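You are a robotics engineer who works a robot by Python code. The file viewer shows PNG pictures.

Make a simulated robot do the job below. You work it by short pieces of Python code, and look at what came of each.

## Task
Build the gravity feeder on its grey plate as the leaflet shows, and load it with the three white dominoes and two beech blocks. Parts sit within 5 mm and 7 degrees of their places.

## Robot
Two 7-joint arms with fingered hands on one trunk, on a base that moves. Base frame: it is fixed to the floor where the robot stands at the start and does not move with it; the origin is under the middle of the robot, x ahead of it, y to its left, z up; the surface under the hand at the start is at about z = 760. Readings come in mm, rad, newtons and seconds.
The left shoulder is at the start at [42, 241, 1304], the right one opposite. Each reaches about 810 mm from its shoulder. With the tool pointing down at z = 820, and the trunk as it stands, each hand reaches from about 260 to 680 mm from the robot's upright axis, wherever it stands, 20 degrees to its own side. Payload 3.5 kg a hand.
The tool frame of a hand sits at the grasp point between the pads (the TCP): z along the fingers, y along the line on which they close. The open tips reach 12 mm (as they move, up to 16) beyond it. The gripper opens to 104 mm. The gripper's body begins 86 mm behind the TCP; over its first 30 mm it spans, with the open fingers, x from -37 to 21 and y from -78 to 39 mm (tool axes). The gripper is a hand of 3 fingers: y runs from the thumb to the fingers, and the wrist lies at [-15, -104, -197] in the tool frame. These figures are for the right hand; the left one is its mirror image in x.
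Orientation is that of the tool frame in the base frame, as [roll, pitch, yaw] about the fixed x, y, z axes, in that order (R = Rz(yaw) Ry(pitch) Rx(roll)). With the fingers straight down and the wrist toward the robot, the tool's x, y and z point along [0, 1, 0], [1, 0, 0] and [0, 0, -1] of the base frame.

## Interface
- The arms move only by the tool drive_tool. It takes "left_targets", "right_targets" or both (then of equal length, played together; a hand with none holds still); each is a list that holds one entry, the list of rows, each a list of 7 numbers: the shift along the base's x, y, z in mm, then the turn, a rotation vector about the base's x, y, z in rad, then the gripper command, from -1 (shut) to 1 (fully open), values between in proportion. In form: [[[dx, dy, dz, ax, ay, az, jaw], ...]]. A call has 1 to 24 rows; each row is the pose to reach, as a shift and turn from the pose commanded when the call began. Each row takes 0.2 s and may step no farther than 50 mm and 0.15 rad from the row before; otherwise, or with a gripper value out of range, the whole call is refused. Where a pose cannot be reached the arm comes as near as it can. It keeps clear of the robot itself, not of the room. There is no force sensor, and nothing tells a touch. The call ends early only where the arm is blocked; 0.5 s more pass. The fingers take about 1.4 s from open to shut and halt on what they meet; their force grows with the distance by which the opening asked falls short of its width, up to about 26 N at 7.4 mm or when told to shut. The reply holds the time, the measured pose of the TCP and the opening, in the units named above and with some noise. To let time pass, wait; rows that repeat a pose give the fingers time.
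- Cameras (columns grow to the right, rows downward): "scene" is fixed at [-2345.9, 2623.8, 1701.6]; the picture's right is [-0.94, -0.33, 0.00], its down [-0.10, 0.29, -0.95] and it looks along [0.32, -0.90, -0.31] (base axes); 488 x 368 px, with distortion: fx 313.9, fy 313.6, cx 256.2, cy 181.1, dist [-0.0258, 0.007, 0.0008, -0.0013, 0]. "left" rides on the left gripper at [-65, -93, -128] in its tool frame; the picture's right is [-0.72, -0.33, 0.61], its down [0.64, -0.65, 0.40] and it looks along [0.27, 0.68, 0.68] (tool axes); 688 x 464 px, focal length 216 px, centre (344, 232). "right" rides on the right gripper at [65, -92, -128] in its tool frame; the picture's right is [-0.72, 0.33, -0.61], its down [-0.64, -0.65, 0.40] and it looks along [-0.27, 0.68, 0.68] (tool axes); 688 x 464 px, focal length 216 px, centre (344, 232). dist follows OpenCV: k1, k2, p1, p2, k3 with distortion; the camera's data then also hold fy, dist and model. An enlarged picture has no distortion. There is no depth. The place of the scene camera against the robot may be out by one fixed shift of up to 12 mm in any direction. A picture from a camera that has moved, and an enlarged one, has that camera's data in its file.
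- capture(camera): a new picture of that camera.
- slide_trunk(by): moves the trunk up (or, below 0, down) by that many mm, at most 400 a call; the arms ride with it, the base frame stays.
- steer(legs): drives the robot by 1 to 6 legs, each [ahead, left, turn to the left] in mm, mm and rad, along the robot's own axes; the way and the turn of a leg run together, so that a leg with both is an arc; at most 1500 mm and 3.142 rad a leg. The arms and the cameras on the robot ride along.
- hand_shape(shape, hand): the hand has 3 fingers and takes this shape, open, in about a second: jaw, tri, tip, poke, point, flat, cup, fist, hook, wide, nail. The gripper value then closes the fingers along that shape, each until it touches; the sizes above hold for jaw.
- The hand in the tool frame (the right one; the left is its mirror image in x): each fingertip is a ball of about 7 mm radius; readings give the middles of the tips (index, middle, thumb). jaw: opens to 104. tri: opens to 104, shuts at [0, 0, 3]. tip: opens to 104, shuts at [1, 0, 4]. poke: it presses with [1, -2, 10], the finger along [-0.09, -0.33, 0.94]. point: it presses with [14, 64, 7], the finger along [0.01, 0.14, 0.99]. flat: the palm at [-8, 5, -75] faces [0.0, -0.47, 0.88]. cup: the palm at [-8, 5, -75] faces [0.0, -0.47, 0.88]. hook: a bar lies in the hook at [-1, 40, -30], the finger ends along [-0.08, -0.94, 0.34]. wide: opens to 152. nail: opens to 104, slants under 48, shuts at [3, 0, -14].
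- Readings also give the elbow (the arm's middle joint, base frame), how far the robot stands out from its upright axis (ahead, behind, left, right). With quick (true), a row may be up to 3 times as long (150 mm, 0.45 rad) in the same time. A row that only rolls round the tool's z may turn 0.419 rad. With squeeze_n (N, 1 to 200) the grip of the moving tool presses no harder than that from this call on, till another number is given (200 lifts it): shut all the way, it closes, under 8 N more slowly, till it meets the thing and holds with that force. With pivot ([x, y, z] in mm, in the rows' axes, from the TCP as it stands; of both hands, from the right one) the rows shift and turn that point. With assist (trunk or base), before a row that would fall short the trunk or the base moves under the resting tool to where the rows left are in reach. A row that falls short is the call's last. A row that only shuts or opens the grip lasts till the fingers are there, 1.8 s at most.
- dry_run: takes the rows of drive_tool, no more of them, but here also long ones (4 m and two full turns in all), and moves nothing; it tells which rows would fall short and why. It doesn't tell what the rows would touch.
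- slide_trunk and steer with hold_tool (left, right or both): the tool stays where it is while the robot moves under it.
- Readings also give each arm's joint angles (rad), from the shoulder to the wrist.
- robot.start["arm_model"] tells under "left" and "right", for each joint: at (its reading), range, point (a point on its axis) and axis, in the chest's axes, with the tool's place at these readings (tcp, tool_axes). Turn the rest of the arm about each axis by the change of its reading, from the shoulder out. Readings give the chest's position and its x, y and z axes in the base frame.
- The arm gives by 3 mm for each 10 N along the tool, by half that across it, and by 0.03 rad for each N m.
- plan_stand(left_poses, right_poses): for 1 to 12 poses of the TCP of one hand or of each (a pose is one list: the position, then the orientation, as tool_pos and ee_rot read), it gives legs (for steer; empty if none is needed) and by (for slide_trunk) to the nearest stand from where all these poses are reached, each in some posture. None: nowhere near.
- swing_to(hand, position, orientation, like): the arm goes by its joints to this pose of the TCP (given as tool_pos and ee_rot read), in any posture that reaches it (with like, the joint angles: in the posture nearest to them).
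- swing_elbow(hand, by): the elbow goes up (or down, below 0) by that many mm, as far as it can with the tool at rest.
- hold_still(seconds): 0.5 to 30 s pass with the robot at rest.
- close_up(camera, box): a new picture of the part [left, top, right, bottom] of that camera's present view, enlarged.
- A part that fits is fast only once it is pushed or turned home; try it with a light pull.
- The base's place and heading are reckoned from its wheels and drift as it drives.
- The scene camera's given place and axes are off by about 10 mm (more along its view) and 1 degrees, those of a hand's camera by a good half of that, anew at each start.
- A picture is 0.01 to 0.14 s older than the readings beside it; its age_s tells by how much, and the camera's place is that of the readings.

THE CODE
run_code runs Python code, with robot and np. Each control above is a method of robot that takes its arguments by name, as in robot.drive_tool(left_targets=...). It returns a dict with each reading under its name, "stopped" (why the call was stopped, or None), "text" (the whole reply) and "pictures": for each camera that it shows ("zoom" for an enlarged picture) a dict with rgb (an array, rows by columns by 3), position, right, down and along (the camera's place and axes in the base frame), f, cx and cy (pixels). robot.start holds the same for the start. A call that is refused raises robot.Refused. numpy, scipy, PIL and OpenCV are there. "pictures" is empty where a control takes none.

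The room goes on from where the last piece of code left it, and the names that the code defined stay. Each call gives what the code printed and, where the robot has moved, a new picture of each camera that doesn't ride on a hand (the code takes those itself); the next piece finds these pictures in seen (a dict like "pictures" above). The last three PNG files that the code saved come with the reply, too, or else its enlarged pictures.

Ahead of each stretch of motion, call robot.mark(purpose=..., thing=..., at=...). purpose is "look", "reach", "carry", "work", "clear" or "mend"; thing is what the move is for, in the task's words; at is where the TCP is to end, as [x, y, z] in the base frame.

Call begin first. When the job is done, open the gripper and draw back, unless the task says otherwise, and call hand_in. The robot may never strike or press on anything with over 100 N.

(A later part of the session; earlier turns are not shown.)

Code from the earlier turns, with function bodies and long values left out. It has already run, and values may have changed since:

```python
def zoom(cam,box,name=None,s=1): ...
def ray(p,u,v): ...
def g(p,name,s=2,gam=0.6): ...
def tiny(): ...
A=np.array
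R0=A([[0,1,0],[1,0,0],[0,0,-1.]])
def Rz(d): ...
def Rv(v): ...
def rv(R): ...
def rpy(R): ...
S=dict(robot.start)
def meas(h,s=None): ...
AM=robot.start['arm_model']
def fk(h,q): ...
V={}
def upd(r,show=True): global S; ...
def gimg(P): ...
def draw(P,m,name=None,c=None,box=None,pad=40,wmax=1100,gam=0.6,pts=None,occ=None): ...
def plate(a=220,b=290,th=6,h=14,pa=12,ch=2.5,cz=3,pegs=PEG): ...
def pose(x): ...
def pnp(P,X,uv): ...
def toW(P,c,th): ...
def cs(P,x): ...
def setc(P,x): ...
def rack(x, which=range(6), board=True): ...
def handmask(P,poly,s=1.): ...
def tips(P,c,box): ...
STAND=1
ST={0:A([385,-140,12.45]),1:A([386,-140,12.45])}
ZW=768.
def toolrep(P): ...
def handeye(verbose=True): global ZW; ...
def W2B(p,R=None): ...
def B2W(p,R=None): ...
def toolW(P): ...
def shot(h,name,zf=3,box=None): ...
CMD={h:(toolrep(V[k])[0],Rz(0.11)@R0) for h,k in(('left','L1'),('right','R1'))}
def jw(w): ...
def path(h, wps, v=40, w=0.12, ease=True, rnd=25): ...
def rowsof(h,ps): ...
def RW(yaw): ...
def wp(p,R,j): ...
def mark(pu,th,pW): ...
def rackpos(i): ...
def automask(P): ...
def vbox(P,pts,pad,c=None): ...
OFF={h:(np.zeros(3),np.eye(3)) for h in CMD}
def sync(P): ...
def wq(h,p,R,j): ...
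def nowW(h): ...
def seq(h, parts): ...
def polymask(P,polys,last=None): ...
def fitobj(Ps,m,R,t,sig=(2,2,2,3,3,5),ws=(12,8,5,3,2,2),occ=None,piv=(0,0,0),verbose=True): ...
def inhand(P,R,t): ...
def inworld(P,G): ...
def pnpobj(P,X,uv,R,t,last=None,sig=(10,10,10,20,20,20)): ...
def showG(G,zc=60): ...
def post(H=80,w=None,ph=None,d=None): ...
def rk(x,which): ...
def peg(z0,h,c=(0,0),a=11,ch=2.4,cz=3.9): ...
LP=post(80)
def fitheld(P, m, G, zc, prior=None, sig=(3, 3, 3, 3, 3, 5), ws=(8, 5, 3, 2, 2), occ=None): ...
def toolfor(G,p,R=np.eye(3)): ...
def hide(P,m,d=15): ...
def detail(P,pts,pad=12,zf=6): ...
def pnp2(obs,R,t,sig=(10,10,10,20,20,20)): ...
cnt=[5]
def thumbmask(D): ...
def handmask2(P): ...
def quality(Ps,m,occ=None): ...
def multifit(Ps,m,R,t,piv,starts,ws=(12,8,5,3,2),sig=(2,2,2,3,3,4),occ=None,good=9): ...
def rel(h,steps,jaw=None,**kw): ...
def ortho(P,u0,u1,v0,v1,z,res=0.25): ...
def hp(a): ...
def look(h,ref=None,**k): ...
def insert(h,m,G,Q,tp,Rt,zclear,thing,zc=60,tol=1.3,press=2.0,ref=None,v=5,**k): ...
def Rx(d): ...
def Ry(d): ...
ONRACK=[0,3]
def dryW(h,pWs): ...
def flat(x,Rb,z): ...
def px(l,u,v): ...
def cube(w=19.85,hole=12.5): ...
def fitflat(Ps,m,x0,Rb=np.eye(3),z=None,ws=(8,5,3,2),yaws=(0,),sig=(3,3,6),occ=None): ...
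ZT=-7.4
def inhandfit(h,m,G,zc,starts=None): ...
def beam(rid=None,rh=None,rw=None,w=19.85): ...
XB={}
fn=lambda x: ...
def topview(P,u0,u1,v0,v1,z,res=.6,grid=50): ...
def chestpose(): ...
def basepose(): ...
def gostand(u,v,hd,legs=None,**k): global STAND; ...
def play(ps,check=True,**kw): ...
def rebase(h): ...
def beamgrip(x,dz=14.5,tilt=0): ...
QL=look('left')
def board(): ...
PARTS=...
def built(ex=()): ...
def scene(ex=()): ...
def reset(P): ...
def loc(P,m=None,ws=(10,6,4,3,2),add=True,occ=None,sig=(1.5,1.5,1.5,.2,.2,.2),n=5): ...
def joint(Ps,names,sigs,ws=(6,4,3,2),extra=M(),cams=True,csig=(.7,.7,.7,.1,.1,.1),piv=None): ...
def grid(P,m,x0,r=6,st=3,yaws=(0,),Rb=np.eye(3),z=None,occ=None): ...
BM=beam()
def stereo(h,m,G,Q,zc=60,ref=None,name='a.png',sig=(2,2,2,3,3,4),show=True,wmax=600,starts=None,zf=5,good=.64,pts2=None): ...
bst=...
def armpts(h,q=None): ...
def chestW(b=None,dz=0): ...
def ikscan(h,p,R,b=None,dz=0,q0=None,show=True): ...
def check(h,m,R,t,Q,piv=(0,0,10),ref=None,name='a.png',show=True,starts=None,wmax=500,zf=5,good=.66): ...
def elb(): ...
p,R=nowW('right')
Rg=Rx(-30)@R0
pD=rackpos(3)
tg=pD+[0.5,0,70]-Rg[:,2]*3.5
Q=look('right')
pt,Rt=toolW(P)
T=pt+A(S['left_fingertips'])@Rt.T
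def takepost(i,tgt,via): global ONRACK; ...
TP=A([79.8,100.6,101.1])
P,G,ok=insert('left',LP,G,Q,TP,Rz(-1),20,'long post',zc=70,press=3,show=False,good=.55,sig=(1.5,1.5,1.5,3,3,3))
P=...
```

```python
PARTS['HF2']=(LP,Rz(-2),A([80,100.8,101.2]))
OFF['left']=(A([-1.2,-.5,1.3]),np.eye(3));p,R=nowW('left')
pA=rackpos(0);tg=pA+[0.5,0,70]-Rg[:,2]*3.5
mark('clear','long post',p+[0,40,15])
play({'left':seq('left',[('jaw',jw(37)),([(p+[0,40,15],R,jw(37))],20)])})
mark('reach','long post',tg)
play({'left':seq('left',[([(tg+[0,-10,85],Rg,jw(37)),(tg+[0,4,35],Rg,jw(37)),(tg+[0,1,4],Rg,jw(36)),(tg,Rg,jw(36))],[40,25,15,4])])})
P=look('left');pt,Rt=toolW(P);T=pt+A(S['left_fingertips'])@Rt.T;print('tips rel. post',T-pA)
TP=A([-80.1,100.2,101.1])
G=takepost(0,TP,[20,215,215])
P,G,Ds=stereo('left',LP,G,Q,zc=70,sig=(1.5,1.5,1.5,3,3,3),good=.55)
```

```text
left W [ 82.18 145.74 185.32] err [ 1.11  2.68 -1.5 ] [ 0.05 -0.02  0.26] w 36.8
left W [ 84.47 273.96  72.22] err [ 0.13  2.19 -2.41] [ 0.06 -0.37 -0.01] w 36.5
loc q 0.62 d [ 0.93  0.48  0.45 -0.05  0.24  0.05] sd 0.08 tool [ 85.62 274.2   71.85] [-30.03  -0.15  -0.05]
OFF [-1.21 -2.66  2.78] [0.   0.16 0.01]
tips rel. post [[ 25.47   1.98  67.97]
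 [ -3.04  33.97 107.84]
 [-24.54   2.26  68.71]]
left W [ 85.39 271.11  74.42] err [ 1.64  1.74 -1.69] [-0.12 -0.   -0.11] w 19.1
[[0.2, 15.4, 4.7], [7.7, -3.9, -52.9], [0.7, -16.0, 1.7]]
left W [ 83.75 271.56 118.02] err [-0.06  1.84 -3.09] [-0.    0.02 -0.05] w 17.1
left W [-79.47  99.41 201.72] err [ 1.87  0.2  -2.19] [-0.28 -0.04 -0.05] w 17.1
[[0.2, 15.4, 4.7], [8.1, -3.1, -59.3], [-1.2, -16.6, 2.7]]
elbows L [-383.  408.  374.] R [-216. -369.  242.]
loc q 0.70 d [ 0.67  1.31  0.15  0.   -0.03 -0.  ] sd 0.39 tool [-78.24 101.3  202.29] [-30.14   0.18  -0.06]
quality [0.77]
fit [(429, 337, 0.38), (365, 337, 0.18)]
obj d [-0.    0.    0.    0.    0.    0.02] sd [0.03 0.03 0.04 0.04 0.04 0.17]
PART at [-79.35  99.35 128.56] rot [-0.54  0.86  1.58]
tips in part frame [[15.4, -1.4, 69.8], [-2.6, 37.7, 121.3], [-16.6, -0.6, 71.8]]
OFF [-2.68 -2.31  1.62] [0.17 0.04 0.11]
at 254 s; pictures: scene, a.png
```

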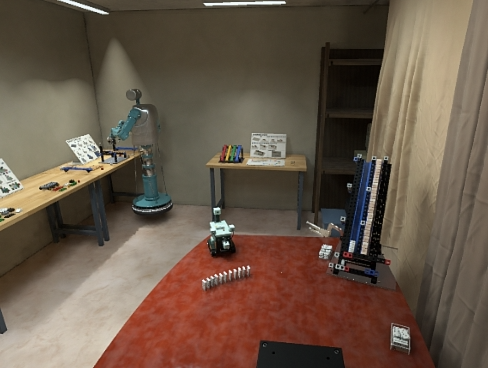

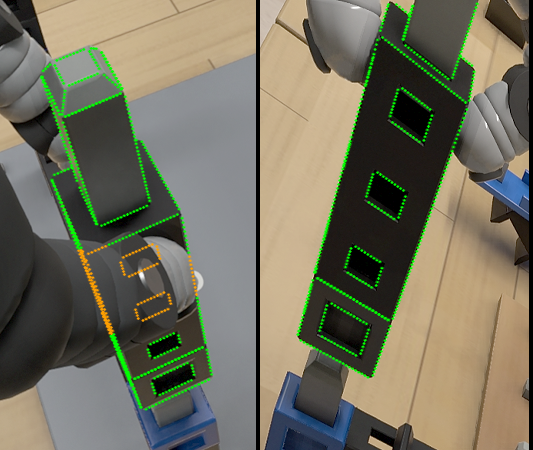

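```python
P,G,ok=insert('left',LP,G,Q,TP,Rz(.5),20,'long post',zc=70,press=3,show=False,good=.55,sig=(1.5,1.5,1.5,3,3,3))
if ok: P,T_,Ds=check('left',LP,np.eye(3),TP,Q,good=.58)
```

```text
left W [-82.06 100.67 197.22] err [0.88 1.14 0.75] [-0.02 -0.14 -0.01] w 17.1
loc q 0.70 d [ 0.26  1.08 -1.07 -0.02 -0.01 -0.02] sd 0.38 tool [-80.72 102.02 196.19] [-29.55  -0.46  -1.3 ]
quality [0.76]
fit [(430, 327, 0.34), (334, 311, 0.34)]
obj d [ 0.  0.  0.  0.  0. -0.] sd [0.03 0.03 0.04 0.04 0.04 0.18]
PART at [-80.64 100.75 122.34] rot [-0.   -0.06  0.49]
tips in part frame [[15.4, -1.3, 69.9], [-2.6, 37.6, 121.4], [-16.6, -0.6, 71.9]]
OFF [-1.91 -2.73  0.28] [0.12 0.1  0.06]
left W [-80.66 100.99 170.42] err [ 1.46  2.15 -1.81] [-0.   -0.2  -0.02] w 16.6
loc q 0.68 d [ 0.45  1.28  0.36 -0.16 -0.01 -0.22] sd 0.38 tool [-80.14 101.29 170.51] [-29.7   -0.4   -1.35]
quality [0.75]
fit [(446, 330, 0.48), (526, 453, 0.25)]
obj d [-0.   -0.    0.   -0.    0.   -0.01] sd [0.03 0.05 0.04 0.04 0.03 0.14]
PART at [-79.76 100.55 101.38] rot [-0.09  0.01 -1.23]
at 258 s; pictures: scene, t.png, a.png
```

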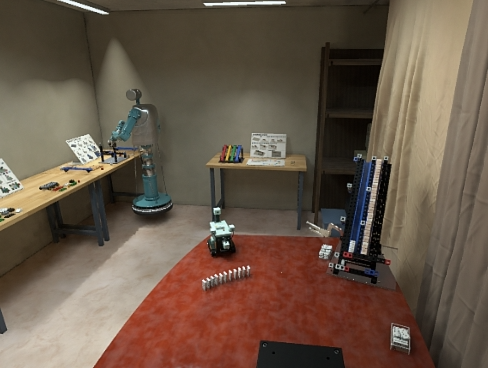

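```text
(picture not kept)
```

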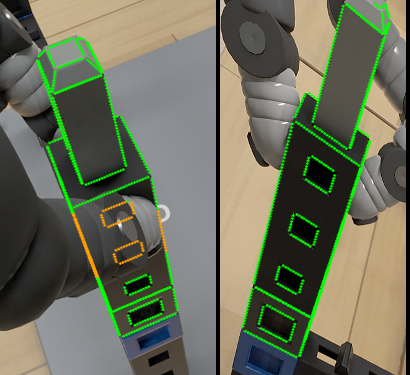

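```python
PARTS['HN2']=(LP,Rz(-1),A([-79.9,100.5,101.2]))
def beamgrip(x,tilt=0,hz=11):
    R_,t_=flat(x,np.eye(3),ZT);Rg=Rz(x[2])@Ry(-tilt)@RW(90)
    return t_+[0,0,hz]-Rg[:,2]*3.5+Rg[:,0]*2*(tilt==0),Rg
tg,Rg=beamgrip(XB['B3'],30);print(tg,Rg)
def wrist(h,p,R): return A(p)+R@A([-15 if h=='right' else 15,-104,-197])
def shoulder(h,b,dz=0):
    c,Rc=chestW(b,dz);return c+Rc@A([20,240.5 if h=='left' else -240.5,0])
w=wrist('right',tg,Rg);print(w)
for b in[(-372,-150,45),(-365,-200,45),(-365,-220,55),(-355,-230,60),(-345,-230,60)]:
    print(b,[round(float(np.linalg.norm(w-shoulder('right',b,dz)))) for dz in(0,-50,-100)])
q,Rb=W2B(tg,Rg);print(robot.plan_stand(right_poses=[[float(a) for a in q]+rpy(Rb)])['text'])
o=ikscan('right',tg,Rg,(-355,-230,60),-50)
for t in(0,):
    a=V['R6'];print('chest/cable check');
z=zoom('scene',[100,85,170,235]);g(z,'a.png',2,.7);print({k:v for k,v in z.items() if k!='rgb'})
```

```text
[ 342.88 -333.25    6.63] [[-0.81 -0.34  0.47]
 [-0.29  0.94  0.17]
 [-0.5   0.   -0.87]]
[ 297.71 -460.08  184.74]
(-372, -150, 45) [608, 581, 557]
(-365, -200, 45) [591, 562, 537]
(-365, -220, 55) [579, 550, 524]
(-355, -230, 60) [568, 539, 512]
(-345, -230, 60) [561, 531, 504]
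legs: [[75.0, -75.0, 0.0]]
by: -200.0
[ 0.16  0.5   1.36  0.98  0.81 -1.59 -2.46] elbow [  38. -368.  236.] margin 0.42
[-0.28  0.7   0.78  0.98  1.6  -1.18 -2.3 ] elbow [  32. -460.  273.] margin 0.70
[-0.47  0.9   0.44  0.98  2.11 -0.93 -2.39] elbow [  54. -491.  319.] margin 0.62
[-0.58  1.1   0.11  0.98  2.66 -0.77 -2.6 ] elbow [  82. -494.  361.] margin 0.20
[-0.51  1.3  -0.35  0.98  0.14  0.73  0.22] elbow [ 113. -476.  395.] margin 0.64
chest/cable check
{'position': array([-2345.8,  2623.9,  1701.6]), 'right': array([-0.94, -0.33,  0.  ]), 'down': array([-0.1 ,  0.29, -0.95]), 'along': array([ 0.32, -0.9 , -0.31]), 'f': 773.7, 'cx': 544.0, 'cy': 238.9, 'age_s': 0.042}
at 258 s; pictures: scene, a.png
```

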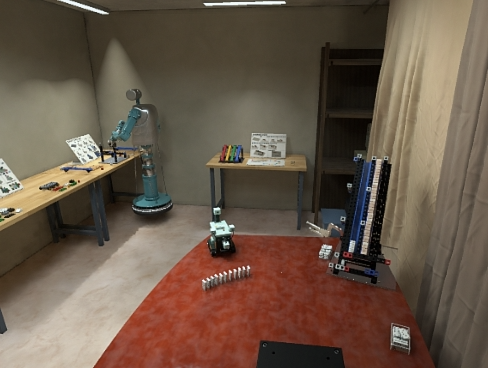

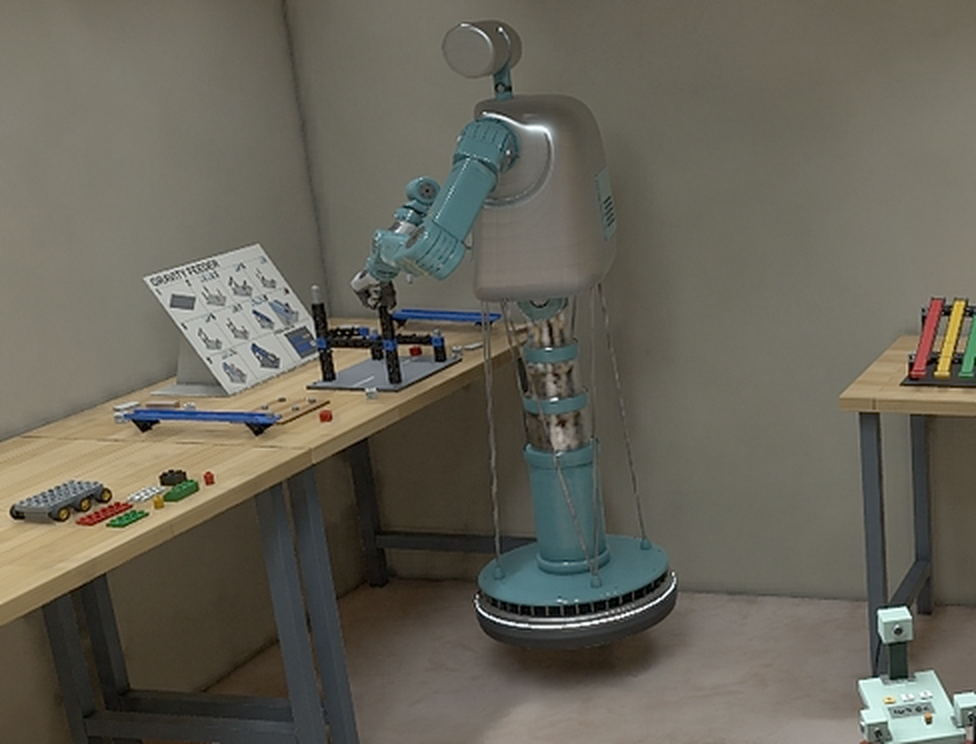

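```python
def simarm(h,q,poses,b=None,dz=0,Wt=None,k=0.,qr=None):
    c,Rc=chestW(b,dz);q=A(q,float);rg=A(AM[h]['range']);out=[]
    for i,(p,R) in enumerate(poses):
        t0,R0_,_=fk(h,q);pc=Rc.T@(A(p,float)-c);Rr=Rc.T@R;n=int(max(np.linalg.norm(pc-t0)/15,np.linalg.norm(rv(Rr@R0_.T))/.06,1))
        for a in np.linspace(0,1,n+1)[1:]:
            pa=t0+(pc-t0)*a;Ra=Rv(rv(Rr@R0_.T)*a)@R0_
            for it in range(2):
                t,Rq,_=fk(h,q);J=np.stack([np.r_[(fk(h,q+d)[0]-t)/1000,rv(fk(h,q+d)[1]@Rq.T)]/1e-4 for d in np.eye(7)*1e-4],1)
                e=np.r_[(pa-t)/1000,rv(Ra@Rq.T)];Wi=np.diag(Wt if Wt is not None else np.ones(7));Jp=Wi@J.T@np.linalg.inv(J@Wi@J.T+1e-5*np.eye(6))
                q=np.clip(q+Jp@e+(np.eye(7)-Jp@J)@(k*((qr if qr is not None else rg.mean(1))-q)),rg[:,0],rg[:,1])
            out.append((q.copy(),c+Rc@fk(h,q)[2][3],np.linalg.norm(fk(h,q)[0]-pa)))
    return out
for k in(0,.005,.02):
    o=simarm('right',[0.616,0.079,-0.906,1.545,0.735,-1.213,-0.37],[([20,-60,140],RW(90)),([97,-241,109],RW(97.6))],k=k);print(k,o[-1][0],o[-1][1])
    o=simarm('right',[0.225,0.407,0.035,1.522,1.014,-1.506,-1.269],[([30,-110,152],RW(89)),([-2,103,144],RW(89))],k=k);print(k,o[-1][0],o[-1][1])
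def hgt(u,v,xy):
    o,d=ray(z,u/2,v/2);s=((A(xy)-o[:2])@d[:2])/(d[:2]@d[:2]);return (o+d*s)
print(hgt(540,297,[58,-306]),hgt(480,297,[58+100,-306+150]),hgt(385,310,W2B([-80,100,0])[:2]),hgt(393,382,W2B([-80,100,0])[:2]));tiny()
```

```text
0 [ 0.39  0.84 -0.54  1.59  1.48 -1.21 -1.18] [-108.31 -491.77  342.71]
0 [ 0.39 -0.2  -0.55  1.56  0.41 -1.43 -0.64] [-164.11 -206.58  266.03]
0.005 [ 0.41  0.86 -0.58  1.59  1.5  -1.19 -1.18] [-105.37 -494.91  348.06]
0.005 [ 0.45 -0.11 -0.66  1.56  0.5  -1.38 -0.53] [-141.36 -224.82  268.39]
0.02 [ 0.45  0.89 -0.64  1.59  1.54 -1.15 -1.18] [-100.96 -499.08  356.01]
0.02 [ 0.6   0.04 -0.88  1.56  0.66 -1.26 -0.34] [ -95.66 -254.19  284.72]
[  52.43 -310.55  981.47] [ 119.61 -189.64  999.95] [284.52 -72.05 981.62] [287.94 -68.72 815.45]
at 258 s; pictures: t.png
```

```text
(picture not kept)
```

```python
def ridden(h,b):
    b0=basepose();p,R=nowW(h);Rr=Rz(b[2]-b0[2]);return Rr@(p-[b0[0],b0[1],0])+[b[0],b[1],0],Rr@R
def simshow(h,poses,b=None,dz=0,q=None,k=.01):
    o=simarm(h,q if q is not None else S[h+'_joint angles'],poses,b,dz,k=k);E=A([a[1] for a in o]);Qs=A([a[0] for a in o]);rg=A(AM[h]['range'])
    print('elbow v min %.0f z min %.0f end'%(E[:,1].min(),E[:,2].min()),E[-1].round(0),'err %.1f'%max(a[2] for a in o),'margin',np.minimum(Qs-rg[:,0],rg[:,1]-Qs).min(0).round(2),'q',Qs[-1].round(2));return Qs[-1]
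for b in[(-352,-200,52),(-352,-170,55),(-352,-150,50)]:
    print(b,ridden('right',b)[0],ridden('left',b)[0],np.linalg.norm(wrist('right',tg,Rg)-shoulder('right',b,-70)))
    q=simshow('right',[([150,-150,190],Rz(10)@Ry(-15)@RW(90)),(tg+[-20,0,125],Rg)],b)
    q=simshow('right',[(tg+[0,0,50],Rg),(tg,Rg),(tg+[-20,0,60],Rg)],b,-70,q)
    q=simshow('right',[([200,-230,200],Rg),([100,-100,250],Rz(5)@Ry(-30)@RW(90))],b,0,q)
tiny()
```

```text
(-352, -200, 52) [-14.91  -1.87 188.6 ] [-232.03  126.58  171.95] 535.4545329400025
elbow v min -525 z min 244 end [   4. -504.  346.] err 0.0 margin [0.6  0.69 1.85 0.19 1.22 0.43 0.96] q [-0.39  0.79  0.72  1.33  1.64 -1.19 -2.04]
elbow v min -499 z min 262 end [   2. -499.  270.] err 0.0 margin [0.79 1.16 1.81 0.98 1.22 0.77 0.75] q [-0.36  0.76  0.75  1.34  1.59 -1.23 -2.02]
elbow v min -519 z min 282 end [ -34. -445.  282.] err 28.5 margin [0.6  0.95 1.78 0.   1.29 0.58 1.04] q [-0.22  0.55  0.13  2.51  0.48 -1.42 -0.49]
(-352, -170, 55) [-25.74  45.5  188.6 ] [-249.28  162.41  171.95] 544.1928238818057
elbow v min -500 z min 243 end [   1. -471.  349.] err 0.0 margin [0.45 0.68 1.68 0.14 1.19 0.42 0.86] q [-0.48  0.75  0.88  1.27  1.67 -1.26 -2.14]
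elbow v min -465 z min 266 end [  -1. -465.  272.] err 0.0 margin [0.71 1.12 1.64 0.9  1.19 0.69 0.65] q [-0.44  0.72  0.92  1.28  1.61 -1.31 -2.12]
elbow v min -480 z min 283 end [ -82. -431.  283.] err 58.7 margin [0.53 0.8  1.61 0.   1.27 0.61 0.94] q [-0.44  0.41  0.4   2.51  0.58 -1.39 -0.66]
(-352, -150, 50) [ -8.2   36.24 188.6 ] [-220.7   172.2   171.95] 551.9480779372933
elbow v min -494 z min 244 end [   1. -464.  350.] err 0.0 margin [0.55 0.69 1.8  0.17 1.2  0.43 0.84] q [-0.36  0.81  0.76  1.21  1.66 -1.28 -2.16]
elbow v min -459 z min 270 end [  -1. -459.  274.] err 0.0 margin [0.82 1.18 1.76 0.82 1.2  0.68 0.62] q [-0.33  0.78  0.8   1.23  1.61 -1.32 -2.14]
elbow v min -477 z min 286 end [ -82. -432.  286.] err 47.4 margin [0.59 0.88 1.7  0.   1.27 0.63 0.92] q [-0.38  0.48  0.33  2.51  0.62 -1.38 -0.65]
at 258 s; pictures: t.png
```

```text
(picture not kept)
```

```python
def simhold(h,q,p,R,b0,b1,dz=0):
    E=[]
    for a in np.linspace(0,1,8)[1:]:
        o=simarm(h,q,[(p,R)],A(b0)+(A(b1)-A(b0))*a,dz,k=.01);q=o[-1][0];E.append(o[-1][1])
    print('hold: elbow v min %.0f end'%A(E)[:,1].min(),E[-1].round(0),'err %.1f'%o[-1][2],q.round(2));return q
b0=basepose()
for b,dz in[((-350,-110,45),-110),((-345,-90,50),-110)]:
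    print(b,ridden('right',b)[0],ridden('left',b)[0],np.linalg.norm(wrist('right',tg,Rg)-shoulder('right',b,dz)))
    q=simshow('right',[([150,-150,190],Rz(10)@Ry(-15)@RW(90)),(tg+[-30,0,45-dz],Rg)],b)
    q=simshow('right',[(tg+[0,0,50],Rg),(tg,Rg),(tg+[-20,0,60],Rg)],b,dz,q)
    q=simshow('right',[(tg+[-20,0,60-dz],Rg),([200,-180,230],Rg),([0,100,250],Ry(-30)@RW(90))],b,0,q)
    print(' hold variant');pp=A([230,-270,200]);Rp_=Rz(10)@Ry(-25)@RW(90)
    q=simshow('right',[(pp,Rp_)]);q=simhold('right',q,pp,Rp_,b0,b)
    q=simshow('right',[(tg+[-30,0,45-dz],Rg)],b,0,q)
tiny()
```

```text
(-350, -110, 45) [  8.72  45.57 188.6 ] [-191.12  199.53  171.95] 548.3263853018008
elbow v min -473 z min 244 end [ -11. -452.  358.] err 0.0 margin [0.6  0.69 1.8  0.18 1.2  0.43 0.87] q [-0.33  0.86  0.76  1.24  1.66 -1.36 -2.13]
elbow v min -445 z min 244 end [  -2. -445.  247.] err 0.0 margin [0.89 1.26 1.78 0.85 1.2  0.58 0.67] q [-0.26  0.86  0.79  1.22  1.61 -1.43 -2.11]
elbow v min -446 z min 245 end [ -63. -215.  245.] err 10.0 margin [0.75 0.58 1.73 0.   1.26 0.3  0.89] q [ 0.26  0.18 -0.68  2.37 -0.13 -1.7  -0.27]
 hold variant
elbow v min -464 z min 245 end [ -85. -463.  337.] err 0.0 margin [1.22 0.69 2.39 0.25 1.54 0.43 1.46] q [ 0.49  0.71 -0.17  1.48  1.33 -1.32 -1.54]
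hold: elbow v min -498 end [ -82. -478.  350.] err 0.0 [-0.59  0.69  0.86  1.9   1.49 -1.23 -1.51]
elbow v min -476 z min 350 end [ -12. -451.  356.] err 0.0 margin [0.58 1.11 1.71 0.69 1.21 0.63 0.87] q [-0.32  0.85  0.77  1.24  1.65 -1.37 -2.13]
(-345, -90, 50) [ -1.2   96.24 188.6 ] [-213.7   232.2   171.95] 551.7072206624098
elbow v min -454 z min 243 end [  -9. -426.  362.] err 0.0 margin [0.39 0.68 1.59 0.12 1.17 0.42 0.79] q [-0.5   0.8   0.98  1.21  1.69 -1.42 -2.21]
elbow v min -419 z min 248 end [   1. -417.  249.] err 0.0 margin [0.71 1.21 1.55 0.82 1.18 0.51 0.59] q [-0.42  0.81  1.02  1.19  1.62 -1.5  -2.19]
elbow v min -417 z min 235 end [ -90. -207.  235.] err 55.5 margin [0.64 0.55 1.51 0.   1.25 0.3  0.82] q [ 0.07  0.15 -0.54  2.51 -0.22 -1.71 -0.39]
 hold variant
elbow v min -464 z min 245 end [ -85. -463.  337.] err 0.0 margin [1.22 0.69 2.39 0.25 1.54 0.43 1.46] q [ 0.49  0.71 -0.17  1.48  1.33 -1.32 -1.54]
hold: elbow v min -491 end [ -92. -443.  347.] err 0.0 [-0.68  0.56  1.06  1.89  1.54 -1.31 -1.62]
elbow v min -441 z min 347 end [  -9. -420.  355.] err 0.0 margin [0.49 0.98 1.51 0.71 1.22 0.55 0.79] q [-0.45  0.78  1.    1.21  1.64 -1.46 -2.21]
at 258 s; pictures: t.png
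```

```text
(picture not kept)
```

```python
OFF['left']=(A([-1.9,-2.5,.8]),np.eye(3));p,R=nowW('left')
mark('clear','long post',p+[0,65,25])
play({'left':seq('left',[('jaw',jw(37)),([(p+[0,30,10],R,jw(37)),(p+[0,65,25],R,jw(37))],20)])})
assert S['left_gripper_width']>30 and B2W(meas('left')[0])[1]>150
joint([detail(Q,built(['LF','LN','B2']).h.reshape(-1,3),zf=4)],['HF2','HN2'],(.4,.4,.3,1.5,1.5,2.5),cams=False)
mark('reach','beam',tg)
gostand(-360,-110,45);elb();print(nowW('right')[0],nowW('left')[0])
Q=shot('right','R80');loc(Q,sig=(4,4,1.5,.2,.2,.6),ws=(16,10,6,4,3,2),n=8);handeye();sync(Q)
draw(Q,scene(),'a.png',box=[0,0,2064,1392],wmax=900);
```

```text
left W [-80.97 165.97 194.62] err [ 1.16  2.07 -2.61] [-0.   -0.2  -0.02] w 37.2
fit [(1533, 1196, 0.53)]
HF2 [ 79.91 100.96 101.31] [-0.37  0.05 -1.68]
HN2 [-80.01 100.64 101.34] [-0.21 -0.03 -0.53]
stand [-359.14 -112.05   43.28] err [array([-0.26,  1.29, -2.91]), array([ 2.88,  0.96, -0.98])] [419.0, 240.0, 587.0, 366.0]
elbows L [-636.  340.  425.] R [ -96. -289.  241.]
[  3.98  32.36 188.6 ] [-219.55  249.18  196.43]
loc q 0.53 d [-0.53  1.89  4.12 -0.19  0.07  0.66] sd 0.26 tool [  3.81  34.57 192.13] [-0.    0.06 87.98]
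L [ 3.12  3.12 -0.44  0.27 -0.19 -0.21] [0.26 0.31 0.42 0.03 0.03 0.04]
R [-2.14  7.39  1.09 -0.   -0.39 -0.22] [0.46 0.4  0.49 0.05 0.05 0.05]
z,tilt [768.58  -0.06  -0.04] stand [ 394.37 -146.88   11.34]
OFF [-2.    0.01 -2.88] [ 0.04 -0.08 -0.15]
at 263 s; pictures: scene, a.png
```

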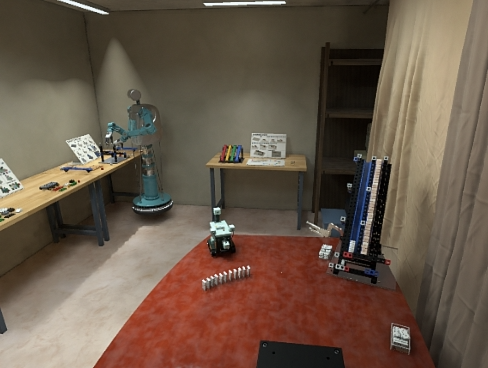

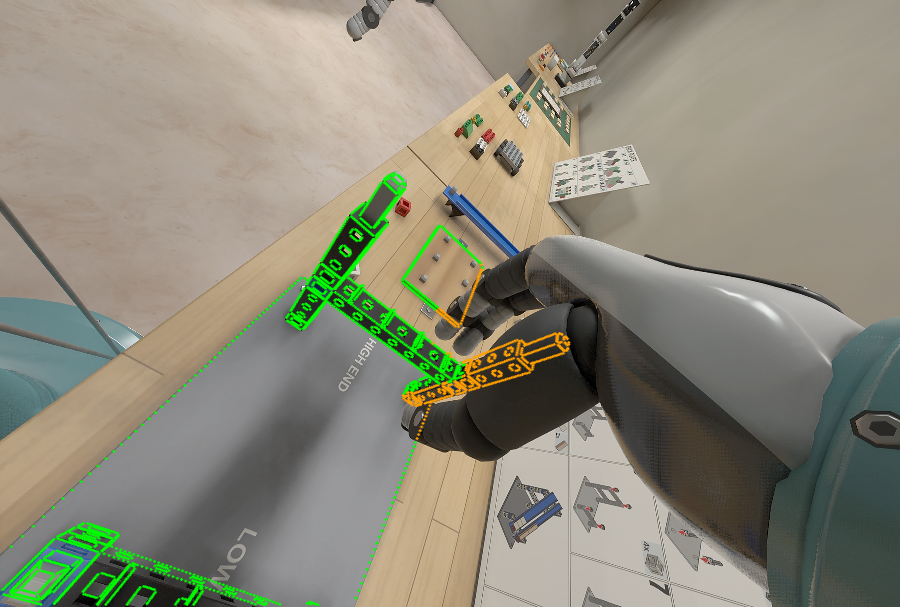

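```python
reset(Q);loc(Q,sig=(3,3,.7,.1,.1,.3),ws=(16,10,6,4,3,2),n=12);handeye();sync(Q);print(basepose())
q=simshow('right',[([150,-150,190],Rz(10)@Ry(-15)@RW(90)),(tg+[-30,0,155],Rg)])
play({'right':seq('right',[([([150,-150,190],Rz(10)@Ry(-15)@RW(90),jw(42)),(tg+[-30,-5,160],Rg,jw(42))],40)])});elb()
Q=look('right',scene()+BM.T(*flat(XB['B3'],np.eye(3),ZT)),add=False)
draw(Q,scene()+BM.T(*flat(XB['B3'],np.eye(3),ZT)),'a.png',box=[0,0,2064,1392],wmax=1200);
```

```text
loc q 0.68 d [ 0.01  1.91  0.45 -0.    0.08 -0.01] sd 0.21 tool [  3.65  37.03 188.61] [ 0.15 -0.07 87.96]
L [ 3.11  3.12 -0.47  0.27 -0.18 -0.21] [0.26 0.31 0.42 0.03 0.03 0.04]
R [-2.15  7.39  1.22 -0.01 -0.39 -0.22] [0.46 0.4  0.48 0.05 0.05 0.05]
z,tilt [768.59  -0.05  -0.04] stand [ 395.02 -148.85   11.35]
OFF [-1.99 -0.01  0.16] [-0.12 -0.07 -0.15]
[-359.4  -111.21   43.92]
elbow v min -472 z min 244 end [ -11. -450.  360.] err 0.0 margin [0.67 0.69 1.87 0.2  1.21 0.43 0.86] q [-0.24  0.89  0.69  1.19  1.65 -1.37 -2.14]
right W [ 311.28 -339.26  167.71] err [ 0.62 -1.3   0.91] [ 0.11 -0.16  0.28] w 41.2
elbows L [-641.  337.  425.] R [ -12. -446.  351.]
loc q 0.60 d [-0.34  0.31 -1.19  0.04  0.13 -0.09] sd 0.29 tool [ 310.62 -338.25  166.61] [-20.06 -28.73 107.18]
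OFF [0.23 0.44 0.19] [-0.14 -0.09 -0.39]
at 266 s; pictures: scene, a.png
```

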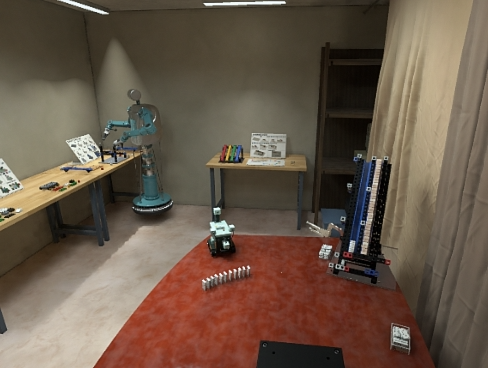

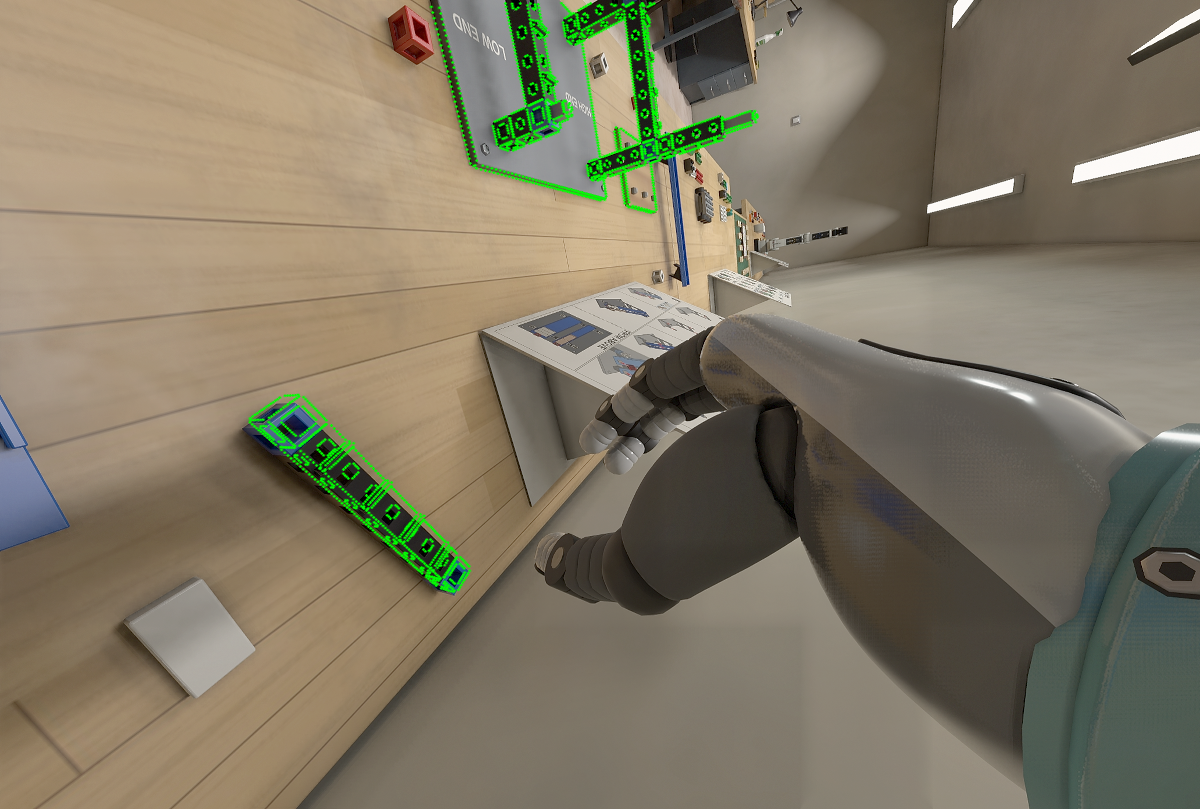

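```python
x=grid([Q],BM,XB['B3']+[0,-4,0],r=5,st=1,yaws=(-1,0,1));XB['B3']=fitflat([Q,V['R5']],BM,x,ws=(4,3,2));QB3=Q
def slide(by):
    c0=A(S['chest position']);p0={h:meas(h) for h in CMD}
    r=upd(robot.slide_trunk(by=by));print(r['stopped'],S['chest position'],S['chest axes'][0],S['trunk travel left (down, up)'],S['stands out'])
    for h in CMD:
        p,R=meas(h);print(h,p-p0[h][0],np.degrees(rv(R@p0[h][1].T)));rebase(h)
tg,Rg=beamgrip(XB['B3'],30);mark('reach','beam',tg)
slide(-60);elb()
z=zoom('scene',[100,120,160,175]);g(z,'a.png',2,.7)
```

```text
flat [ 346.57 -335.99   20.57] q 0.64
None [87.2, -295.6, 1245.2] [0.5666, 0.8182, -0.0978] [-339.0, 415.0] [400.0, 240.0, 587.0, 749.0]
left [  0.2   0.5 -58.7] [0.18 0.14 0.06]
right [  1.3   0.8 -62.5] [-0.14  0.05 -0.  ]
elbows L [-645.  325.  350.] R [ -11. -427.  277.]
at 267 s; pictures: scene, a.png
```

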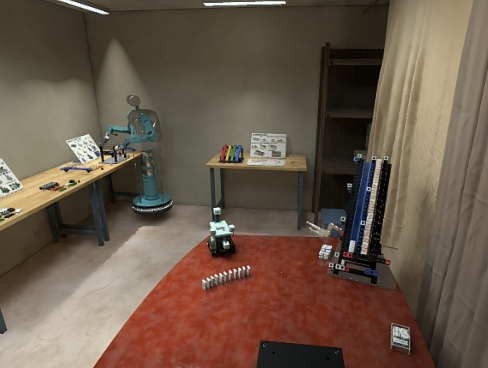

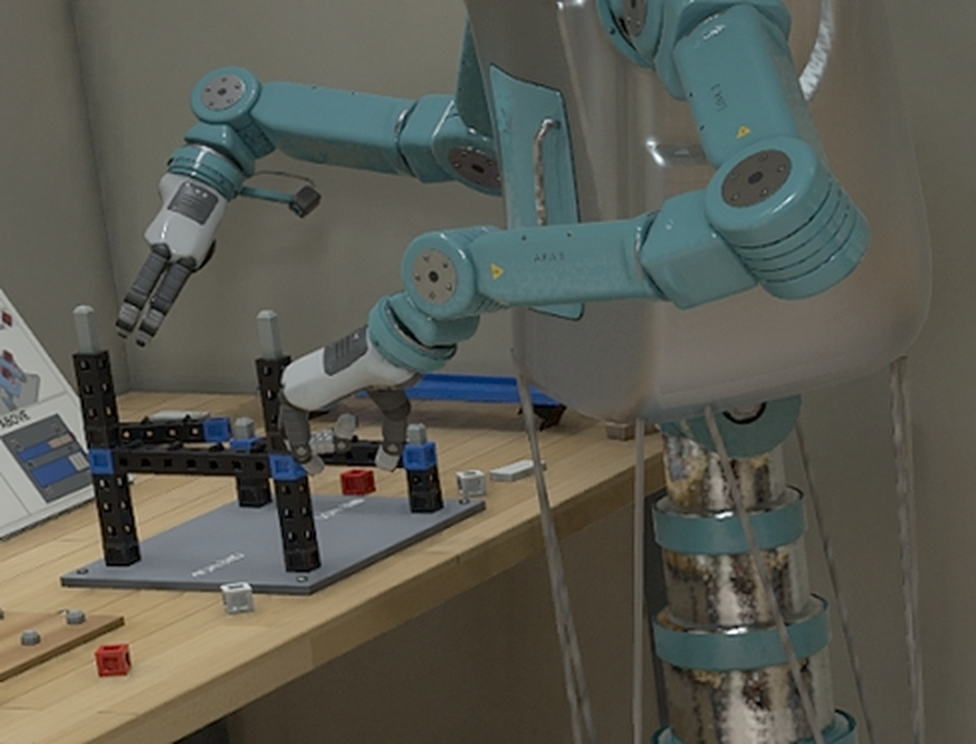

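```python
def chestW(b=None,dz=None):
    if b is None and dz is None:
        return B2W(A(S['chest position'],float)),Rz(-ST[STAND][2])@A(S['chest axes']).T
    b=basepose() if b is None else b;dz=TRZ() if dz is None else dz
    return A([b[0],b[1],1304.8-ZW+dz])+Rz(b[2])@A([27.3-.235*dz,0,0]),Rz(b[2])@Ry(3.55-.0343*dz)
def TRZ(): return S['chest position'][2]-1304.8
def basepose():
    c,y=chestpose();q=c-Rz(y)@A([27.3-.235*TRZ(),0,0]);q[2]=0;w=B2W(q);return A([w[0],w[1],y-ST[STAND][2]])
print(basepose(),[np.linalg.norm(wrist('right',tg,Rg)-shoulder('right',basepose(),dz)) for dz in(-60,-85,-110)])
print(dryW('right',[(tg+[0,0,40],Rg),(tg,Rg)]));tiny()
```

```text
[-360.43 -111.94   43.94] [np.float64(579.7385188395682), np.float64(565.7961847459022), np.float64(552.7239731518243)]
every row is in reach
at 267 s; pictures: scene, t.png
```

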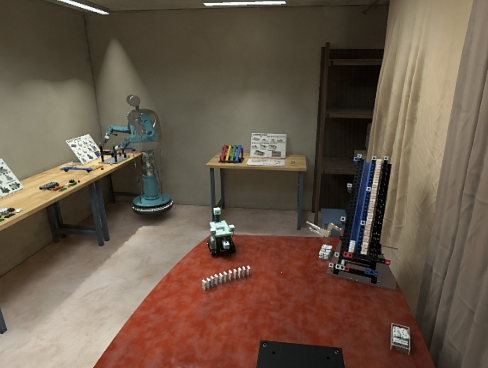

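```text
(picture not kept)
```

```python
slide(-40)
play({'right':seq('right',[([(tg+[-8,-3,35],Rg,jw(41)),(tg+[-6,-2,30],Rg,jw(41))],[25,5])])});elb()
B3m=BM.T(*flat(XB['B3'],np.eye(3),ZT));Q=look('right',scene()+B3m,add=False)
x=grid([Q],BM,XB['B3'],r=3,st=1,yaws=(-.7,0,.7));x=fitflat([Q],BM,x,ws=(4,3,2));draw(Q,BM.T(*flat(x,np.eye(3),ZT)),'a.png',wmax=700);
```

```text
None [94.4, -286.6, 1204.7] [0.5646, 0.8153, -0.1285] [-299.0, 455.0] [400.0, 240.0, 586.0, 748.0]
left [  1.4   0.3 -40.9] [-0.12 -0.03 -0.03]
right [ -0.1   0.4 -40.2] [0. 0. 0.]
right W [ 340.25 -338.25   34.71] err [ 1.22  0.61 -1.92] [ 0.02 -0.08 -0.11] w 41.2
elbows L [-647.  322.  300.] R [  27. -405.  244.]
loc q 0.60 d [-1.85 -0.03  0.3   0.03  0.02 -0.26] sd 0.18 tool [ 338.45 -338.57   35.69] [-20.13 -28.89 107.31]
OFF [0.48 0.07 0.94] [-0.08  0.1   0.36]
flat [ 346.63 -336.04   20.51] q 0.47
at 270 s; pictures: scene, a.png
```

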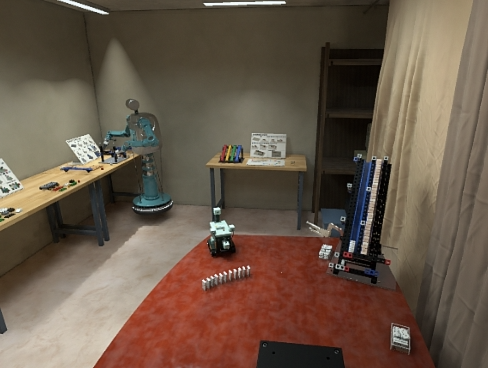

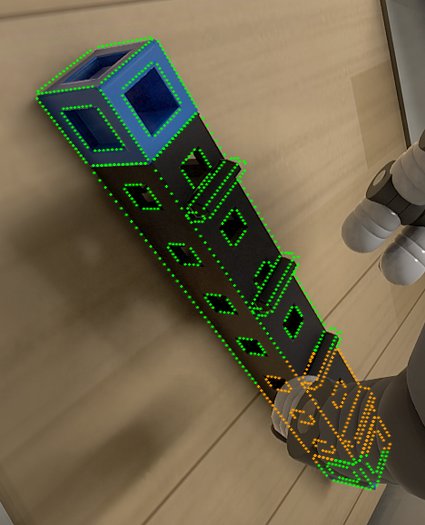

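```python
XB['B3']=x;tg,Rg=beamgrip(x,30,11.2)
play({'right':seq('right',[([(tg+[-1,0,4],Rg,jw(38)),(tg,Rg,jw(36))],[13,3]),('jaw',-1)])},squeeze_n=9);print(S['right_fingertips'])
R_,t_=flat(x,np.eye(3),ZT);G=(Rg.T@R_,Rg.T@(t_-tg))
mark('carry','beam',[0,100,195])
play({'right':seq('right',[([(tg+[0,0,10],Rg,-1),(tg+[-8,0,35],Rg,-1)],[6,14])])});print(S['right_fingertips'])
P,G,Ds=stereo('right',BM,G,None,zc=10,starts=bst,wmax=700,good=.5,sig=(1,1,1,3,2,2))
```

```text
right W [ 345.1  -336.47    7.21] err [-0.42  0.14 -0.56] [-0.01 -0.11 -0.04] w 16.5
[[5.9, 15.0, 4.0], [-10.6, 16.4, 3.4], [-0.1, -14.9, 2.9]]
right W [ 338.   -335.75   41.41] err [ 0.33  1.01 -1.36] [-0.01 -0.11 -0.04] w 16.1
[[5.9, 15.0, 4.0], [-11.1, 15.1, 4.2], [-0.1, -14.9, 2.9]]
loc q 0.72 d [ 0.26 -0.38 -0.43 -0.03  0.26  0.03] sd 0.56 tool [ 337.68 -336.47   41.09] [-19.7  -28.83 108.01]
quality [0.4, 0.19, 0.43, 0.17, 0.43, 0.21, 0.37, 0.37, 0.27]
fit [(1026, 533, 0.71)]
obj d [ 0.05  0.05  0.   -0.03 -0.1  -0.05] sd [0.04 0.08 0.07 0.15 0.07 0.04]
PART at [ 341.26 -335.27   24.69] rot [-1.39 -1.17 19.73]
tips in part frame [[-7.1, 14.7, 10.5], [7.9, 14.9, 18.6], [-1.7, -15.2, 13.5]]
OFF [-0.16 -0.25  1.67] [-0.08 -0.11 -0.03]
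at 274 s; pictures: scene, a.png
```

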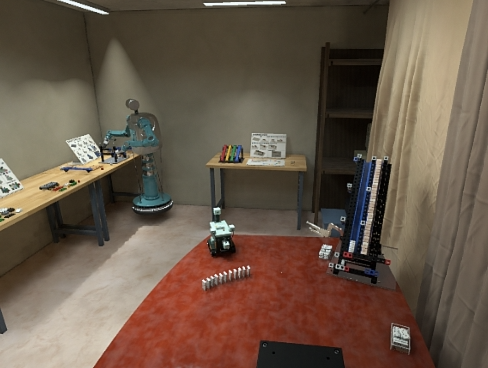

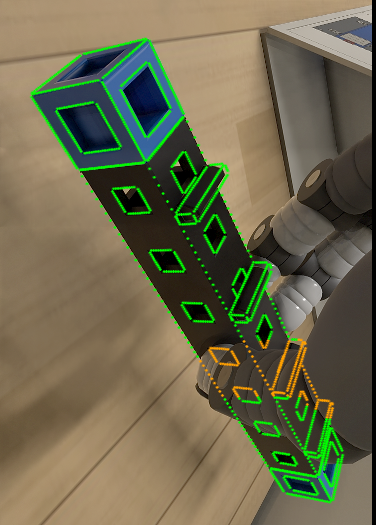

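```python
mark('mend','beam',tg)
ph,Rh=toolfor(G,t_+[0,0,-.5],R_);tg2,Rg2=beamgrip(x,21,9.6)
print(dryW('right',[(ph,Rh),(tg2,Rg2)]),np.linalg.norm(wrist('right',tg2,Rg2)-shoulder('right',basepose(),TRZ())))
play({'right':seq('right',[([(ph+[0,0,5],Rh,-1),(ph,Rh,-1)],[14,4]),('jaw',jw(32)),([(tg2+[0,0,.5],Rg2,jw(32))],4)])})
Q=look('right',scene()+B3m,add=False);x=fitflat([Q],BM,x,ws=(5,3,2));pt,Rt=toolW(Q);R_,t_=flat(x,np.eye(3),ZT);print('tips',(pt+A(S['right_fingertips'])@Rt.T-t_)@R_,S['chest position']);tiny()
```

```text
every row is in reach 570.3626104626217
right W [ 345.53 -335.84    7.11] err [ 0.1   0.89 -0.54] [-0.03  0.02 -0.17] w 31.2
loc q 0.53 d [ 0.9  -1.2   0.74 -0.09  0.1   0.01] sd 0.18 tool [ 346.1 -337.1    8.2] [-14.21 -20.16 108.94]
OFF [-0.91  0.23 -0.56] [0.   0.01 0.14]
flat [ 346.56 -335.96   20.68] q 0.28
tips [[ -5.44  21.91  10.08]
 [ 11.09  22.03  16.12]
 [ -0.46 -23.91  12.95]] [94.2, -286.8, 1204.8]
at 277 s; pictures: scene, t.png
```

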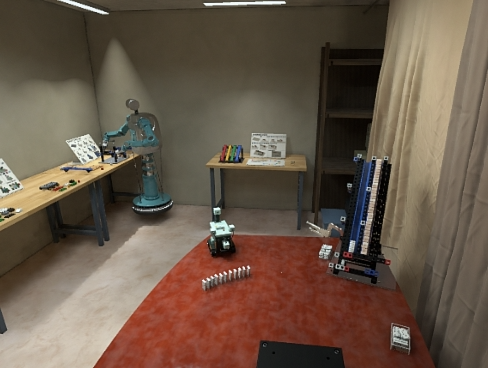

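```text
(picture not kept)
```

```python
tg2,Rg2=beamgrip(x,21,10.2)
play({'right':seq('right',[([(tg2,Rg2,jw(30))],4),('jaw',-1)])},squeeze_n=10)
G=(Rg2.T@R_,Rg2.T@(t_-tg2));mark('carry','beam',[0,100,195])
play({'right':seq('right',[([(tg2+[0,0,10],Rg2,-1),(tg2+[-15,0,40],Rg2,-1)],[6,16])])});print(S['right_fingertips'])
P,G,Ds=stereo('right',BM,G,None,zc=10,starts=bst,wmax=600,good=.5,sig=(1,1,1,3,2,2))
b=(-380,-60,8)
print(ridden('right',b),ridden('left',b)[0])
```

```text
right W [ 344.39 -334.39    5.71] err [-0.46  1.55  0.2 ] [ 0.21 -0.18  0.04] w 17.4
right W [ 328.48 -335.88   46.01] err [-1.05 -0.1   0.5 ] [ 0.09 -0.32 -0.09] w 17.0
[[6.1, 14.1, 3.5], [-11.1, 15.7, 3.6], [-0.4, -15.5, 3.5]]
loc q 0.76 d [ 1.5  -1.11 -0.96 -0.03  0.13 -0.03] sd 0.55 tool [ 329.41 -337.52   46.39] [-14.03 -20.28 109.38]
quality [0.21, 0.23, 0.32, 0.21, 0.36, 0.17, 0.37, 0.34, 0.14]
fit [(1019, 476, 0.8)]
obj d [-0.04 -0.06  0.08  0.    0.03  0.04] sd [0.03 0.08 0.09 0.16 0.08 0.05]
PART at [ 330.53 -337.8    32.11] rot [-0.2  -1.64 21.07]
tips in part frame [[-5.1, 14.7, 9.1], [11.2, 16.2, 14.7], [0.9, -14.9, 11.0]]
OFF [-0.18  1.52 -0.88] [0.02 0.04 0.02]
(array([  44.05, -646.98,   46.39]), array([[-0.9 ,  0.26,  0.35],
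       [ 0.24,  0.97, -0.09],
       [-0.36, -0.  , -0.93]])) [-59.54 155.61  94.66]
at 280 s; pictures: scene, a.png
```

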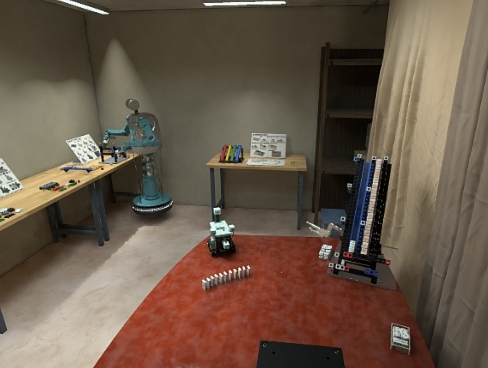

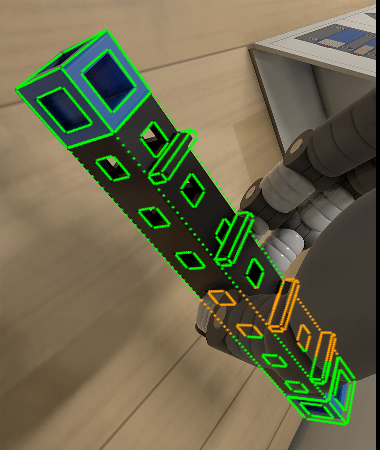

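```python
def unride(p,R,b):
    b0=basepose();Rr=Rz(b0[2]-b[2]);return Rr@(A(p,float)-[b[0],b[1],0])+[b0[0],b0[1],0],Rr@R
S4=(-385,-60,5)
TB=A([0,101.0,181.3]);ph,Rh=toolfor(G,TB+[0,0,46])
pp=A([170,-60,262]);pl_,Rl_=unride([-10,270,262],RW(-55),S4)
q=simshow('right',[(nowW('right')[0]+[0,0,140],nowW('right')[1]),([260,-200,240],Rh),(pp,Rh)],basepose(),40);q=simhold('right',q,pp,Rh,basepose(),S4,40);q=simshow('right',[(ph+[0,-30,20],Rh),(ph,Rh),(ph-[0,0,46],Rh)],S4,40,q)
slide(140);elb();assert S['right_gripper_width']>12
play({'right':seq('right',[([([260,-200,240],Rh,-1),(pp,Rh,-1)],32)]),'left':seq('left',[([(pl_,Rl_,jw(37))],30)])});elb();print(S['right_fingertips'])
```

```text
elbow v min -412 z min 328 end [ -29. -369.  328.] err 0.1 margin [1.04 1.   1.89 0.34 1.49 0.43 0.82] q [ 0.01  0.6   0.15  2.17  0.8  -1.39 -0.64]
hold: elbow v min -368 end [ -99. -326.  377.] err 0.0 [ 0.81  0.22 -0.63  1.41  0.92 -1.27 -0.97]
elbow v min -325 z min 328 end [-156. -258.  328.] err 0.0 margin [1.75 0.39 1.51 0.68 1.96 0.65 2.07] q [ 0.6   0.   -1.06  1.61  0.45 -1.15 -0.44]
None [75.9, -311.3, 1344.0] [0.5687, 0.8214, -0.0437] [-439.0, 315.0] [400.0, 240.0, 576.0, 773.0]
left [  0.1  -1.2 138.5] [0. 0. 0.]
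right [  2.6  -0.9 137.1] [0.04 0.16 0.05]
elbows L [-648.  304.  424.] R [  41. -401.  406.]
right W [166.98 -59.28 260.71] err [-3.11  0.11 -1.29] [ 0.15  0.12 -0.28] w 15.8
left W [-271.26  382.85  264.11] err [2.56 2.24 2.11] [ 0.27 -0.23 -0.16] w 37.2
elbows L [-634.  341.  475.] R [ -56. -325.  302.]
[[6.1, 14.1, 3.5], [-11.2, 16.3, 4.3], [-0.4, -15.5, 3.5]]
at 285 s; pictures: scene
```

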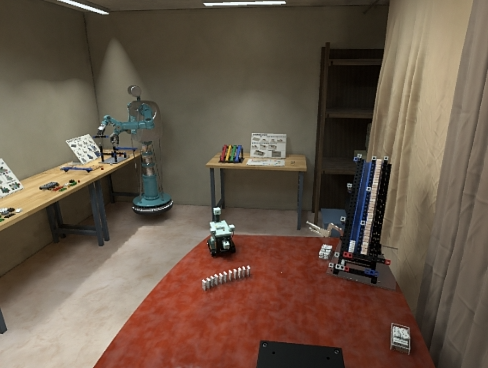

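```python
gostand(*S4,hold_tool='right');rebase('right');elb();print(S['right_fingertips'],S['right_gripper_width'])
def newloc(h,m=None):
    cnt[0]+=1;P=shot(h,h[0].upper()+str(cnt[0]));loc(P,m,sig=(5,5,.8,.12,.12,.7),ws=(20,14,10,6,4,3,2),n=12);handeye(False);print('stand',basepose());sync(P);return P
QL=newloc('left')
draw(QL,scene(),'a.png',wmax=800);
```

```text
stand [-384.13  -61.59    5.85] err [array([0.86, 1.72, 0.61]), array([-3.41,  4.91,  0.01])] [571.0, 240.0, 590.0, 306.0]
elbows L [-325.  462.  478.] R [-118. -279.  355.]
[[6.1, 14.1, 3.5], [-10.6, 14.9, 3.0], [-0.4, -15.5, 3.5]] 16.6
loc q 0.74 d [ 7.13 -2.79 -0.62 -0.11 -0.05 -1.09] sd 0.23 tool [ -8.07 267.61 262.6 ] [ -0.13  -0.37 -55.33]
stand [-383.94  -59.38    4.77]
OFF [-1.52 -0.21 -0.55] [0.22 0.29 0.09]
at 291 s; pictures: scene, a.png
```

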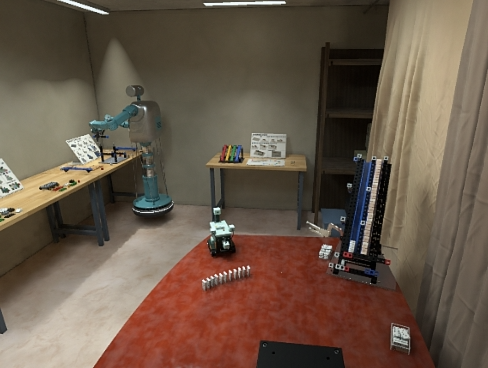

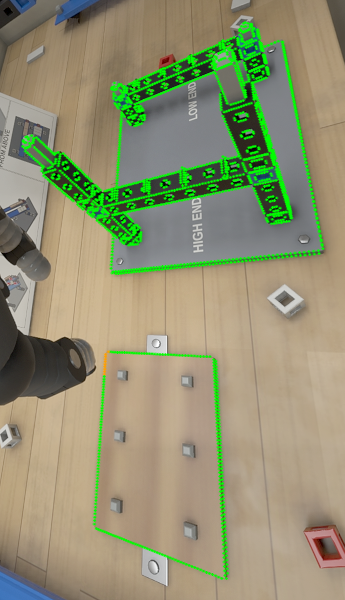

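```python
joint([detail(QL,built(['LF','LN','B2']).h.reshape(-1,3),zf=4),Ds0 if False else QL],['HF2','HN2'],(.3,.3,.2,1,1,2),cams=False)
tipsW=[PARTS[k][2]+PARTS[k][1]@[0,0,115] for k in('HF2','HN2')];print(tipsW)
TB=A([*((tipsW[0]+tipsW[1])[:2]/2),181.3]);ph,Rh=toolfor(G,TB+[0,0,47]);mark('carry','beam',ph)
play({'right':seq('right',[([(ph+[25,-35,16],Rh,-1),(ph+[0,0,4],Rh,-1),(ph,Rh,-1)],[32,18,4])])});print(S['right_fingertips']);elb()
P,G,Ds=stereo('right',BM,G,QL,zc=10,starts=bst,wmax=750,good=.48)
```

```text
fit [(1889, 1484, 0.59), (1722, 1451, 0.45)]
HF2 [ 79.79 100.84 101.32] [-0.02  0.08 -0.63]
HN2 [-79.86 100.58 101.35] [-0.14 -0.05 -0.63]
[array([ 79.96, 100.89, 216.32]), array([-79.96, 100.85, 216.35])]
right W [ -1.05 100.59 240.09] err [-0.31 -0.91 -2.51] [ 0.15 -0.11  0.05] w 16.8
[[6.2, 15.7, 4.3], [-12.1, 15.2, 3.2], [-0.4, -15.5, 3.5]]
elbows L [-313.  465.  477.] R [-146. -251.  339.]
loc q 0.72 d [ 0.95 -0.26  1.19 -0.32  0.11  0.02] sd 0.20 tool [ -0.12 101.15 241.3 ] [-14.91 -15.44  88.83]
quality [0.22, 0.21, 0.22, 0.23, 0.22, 0.22, 0.23, 0.2, 0.22]
fit [(1024, 332, 0.83), (819, 247, 0.89)]
obj d [-0.02 -0.02 -0.04 -0.09 -0.04 -0.05] sd [0.03 0.04 0.05 0.2  0.04 0.03]
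PART at [  0.21 100.38 228.28] rot [ 0.27 -0.49 -0.69]
tips in part frame [[-4.8, 16.5, 7.0], [12.1, 16.1, 13.9], [1.4, -14.7, 9.8]]
OFF [-0.48  0.16  1.3 ] [ 0.1  -0.09 -0.1 ]
at 294 s; pictures: scene, a.png
```

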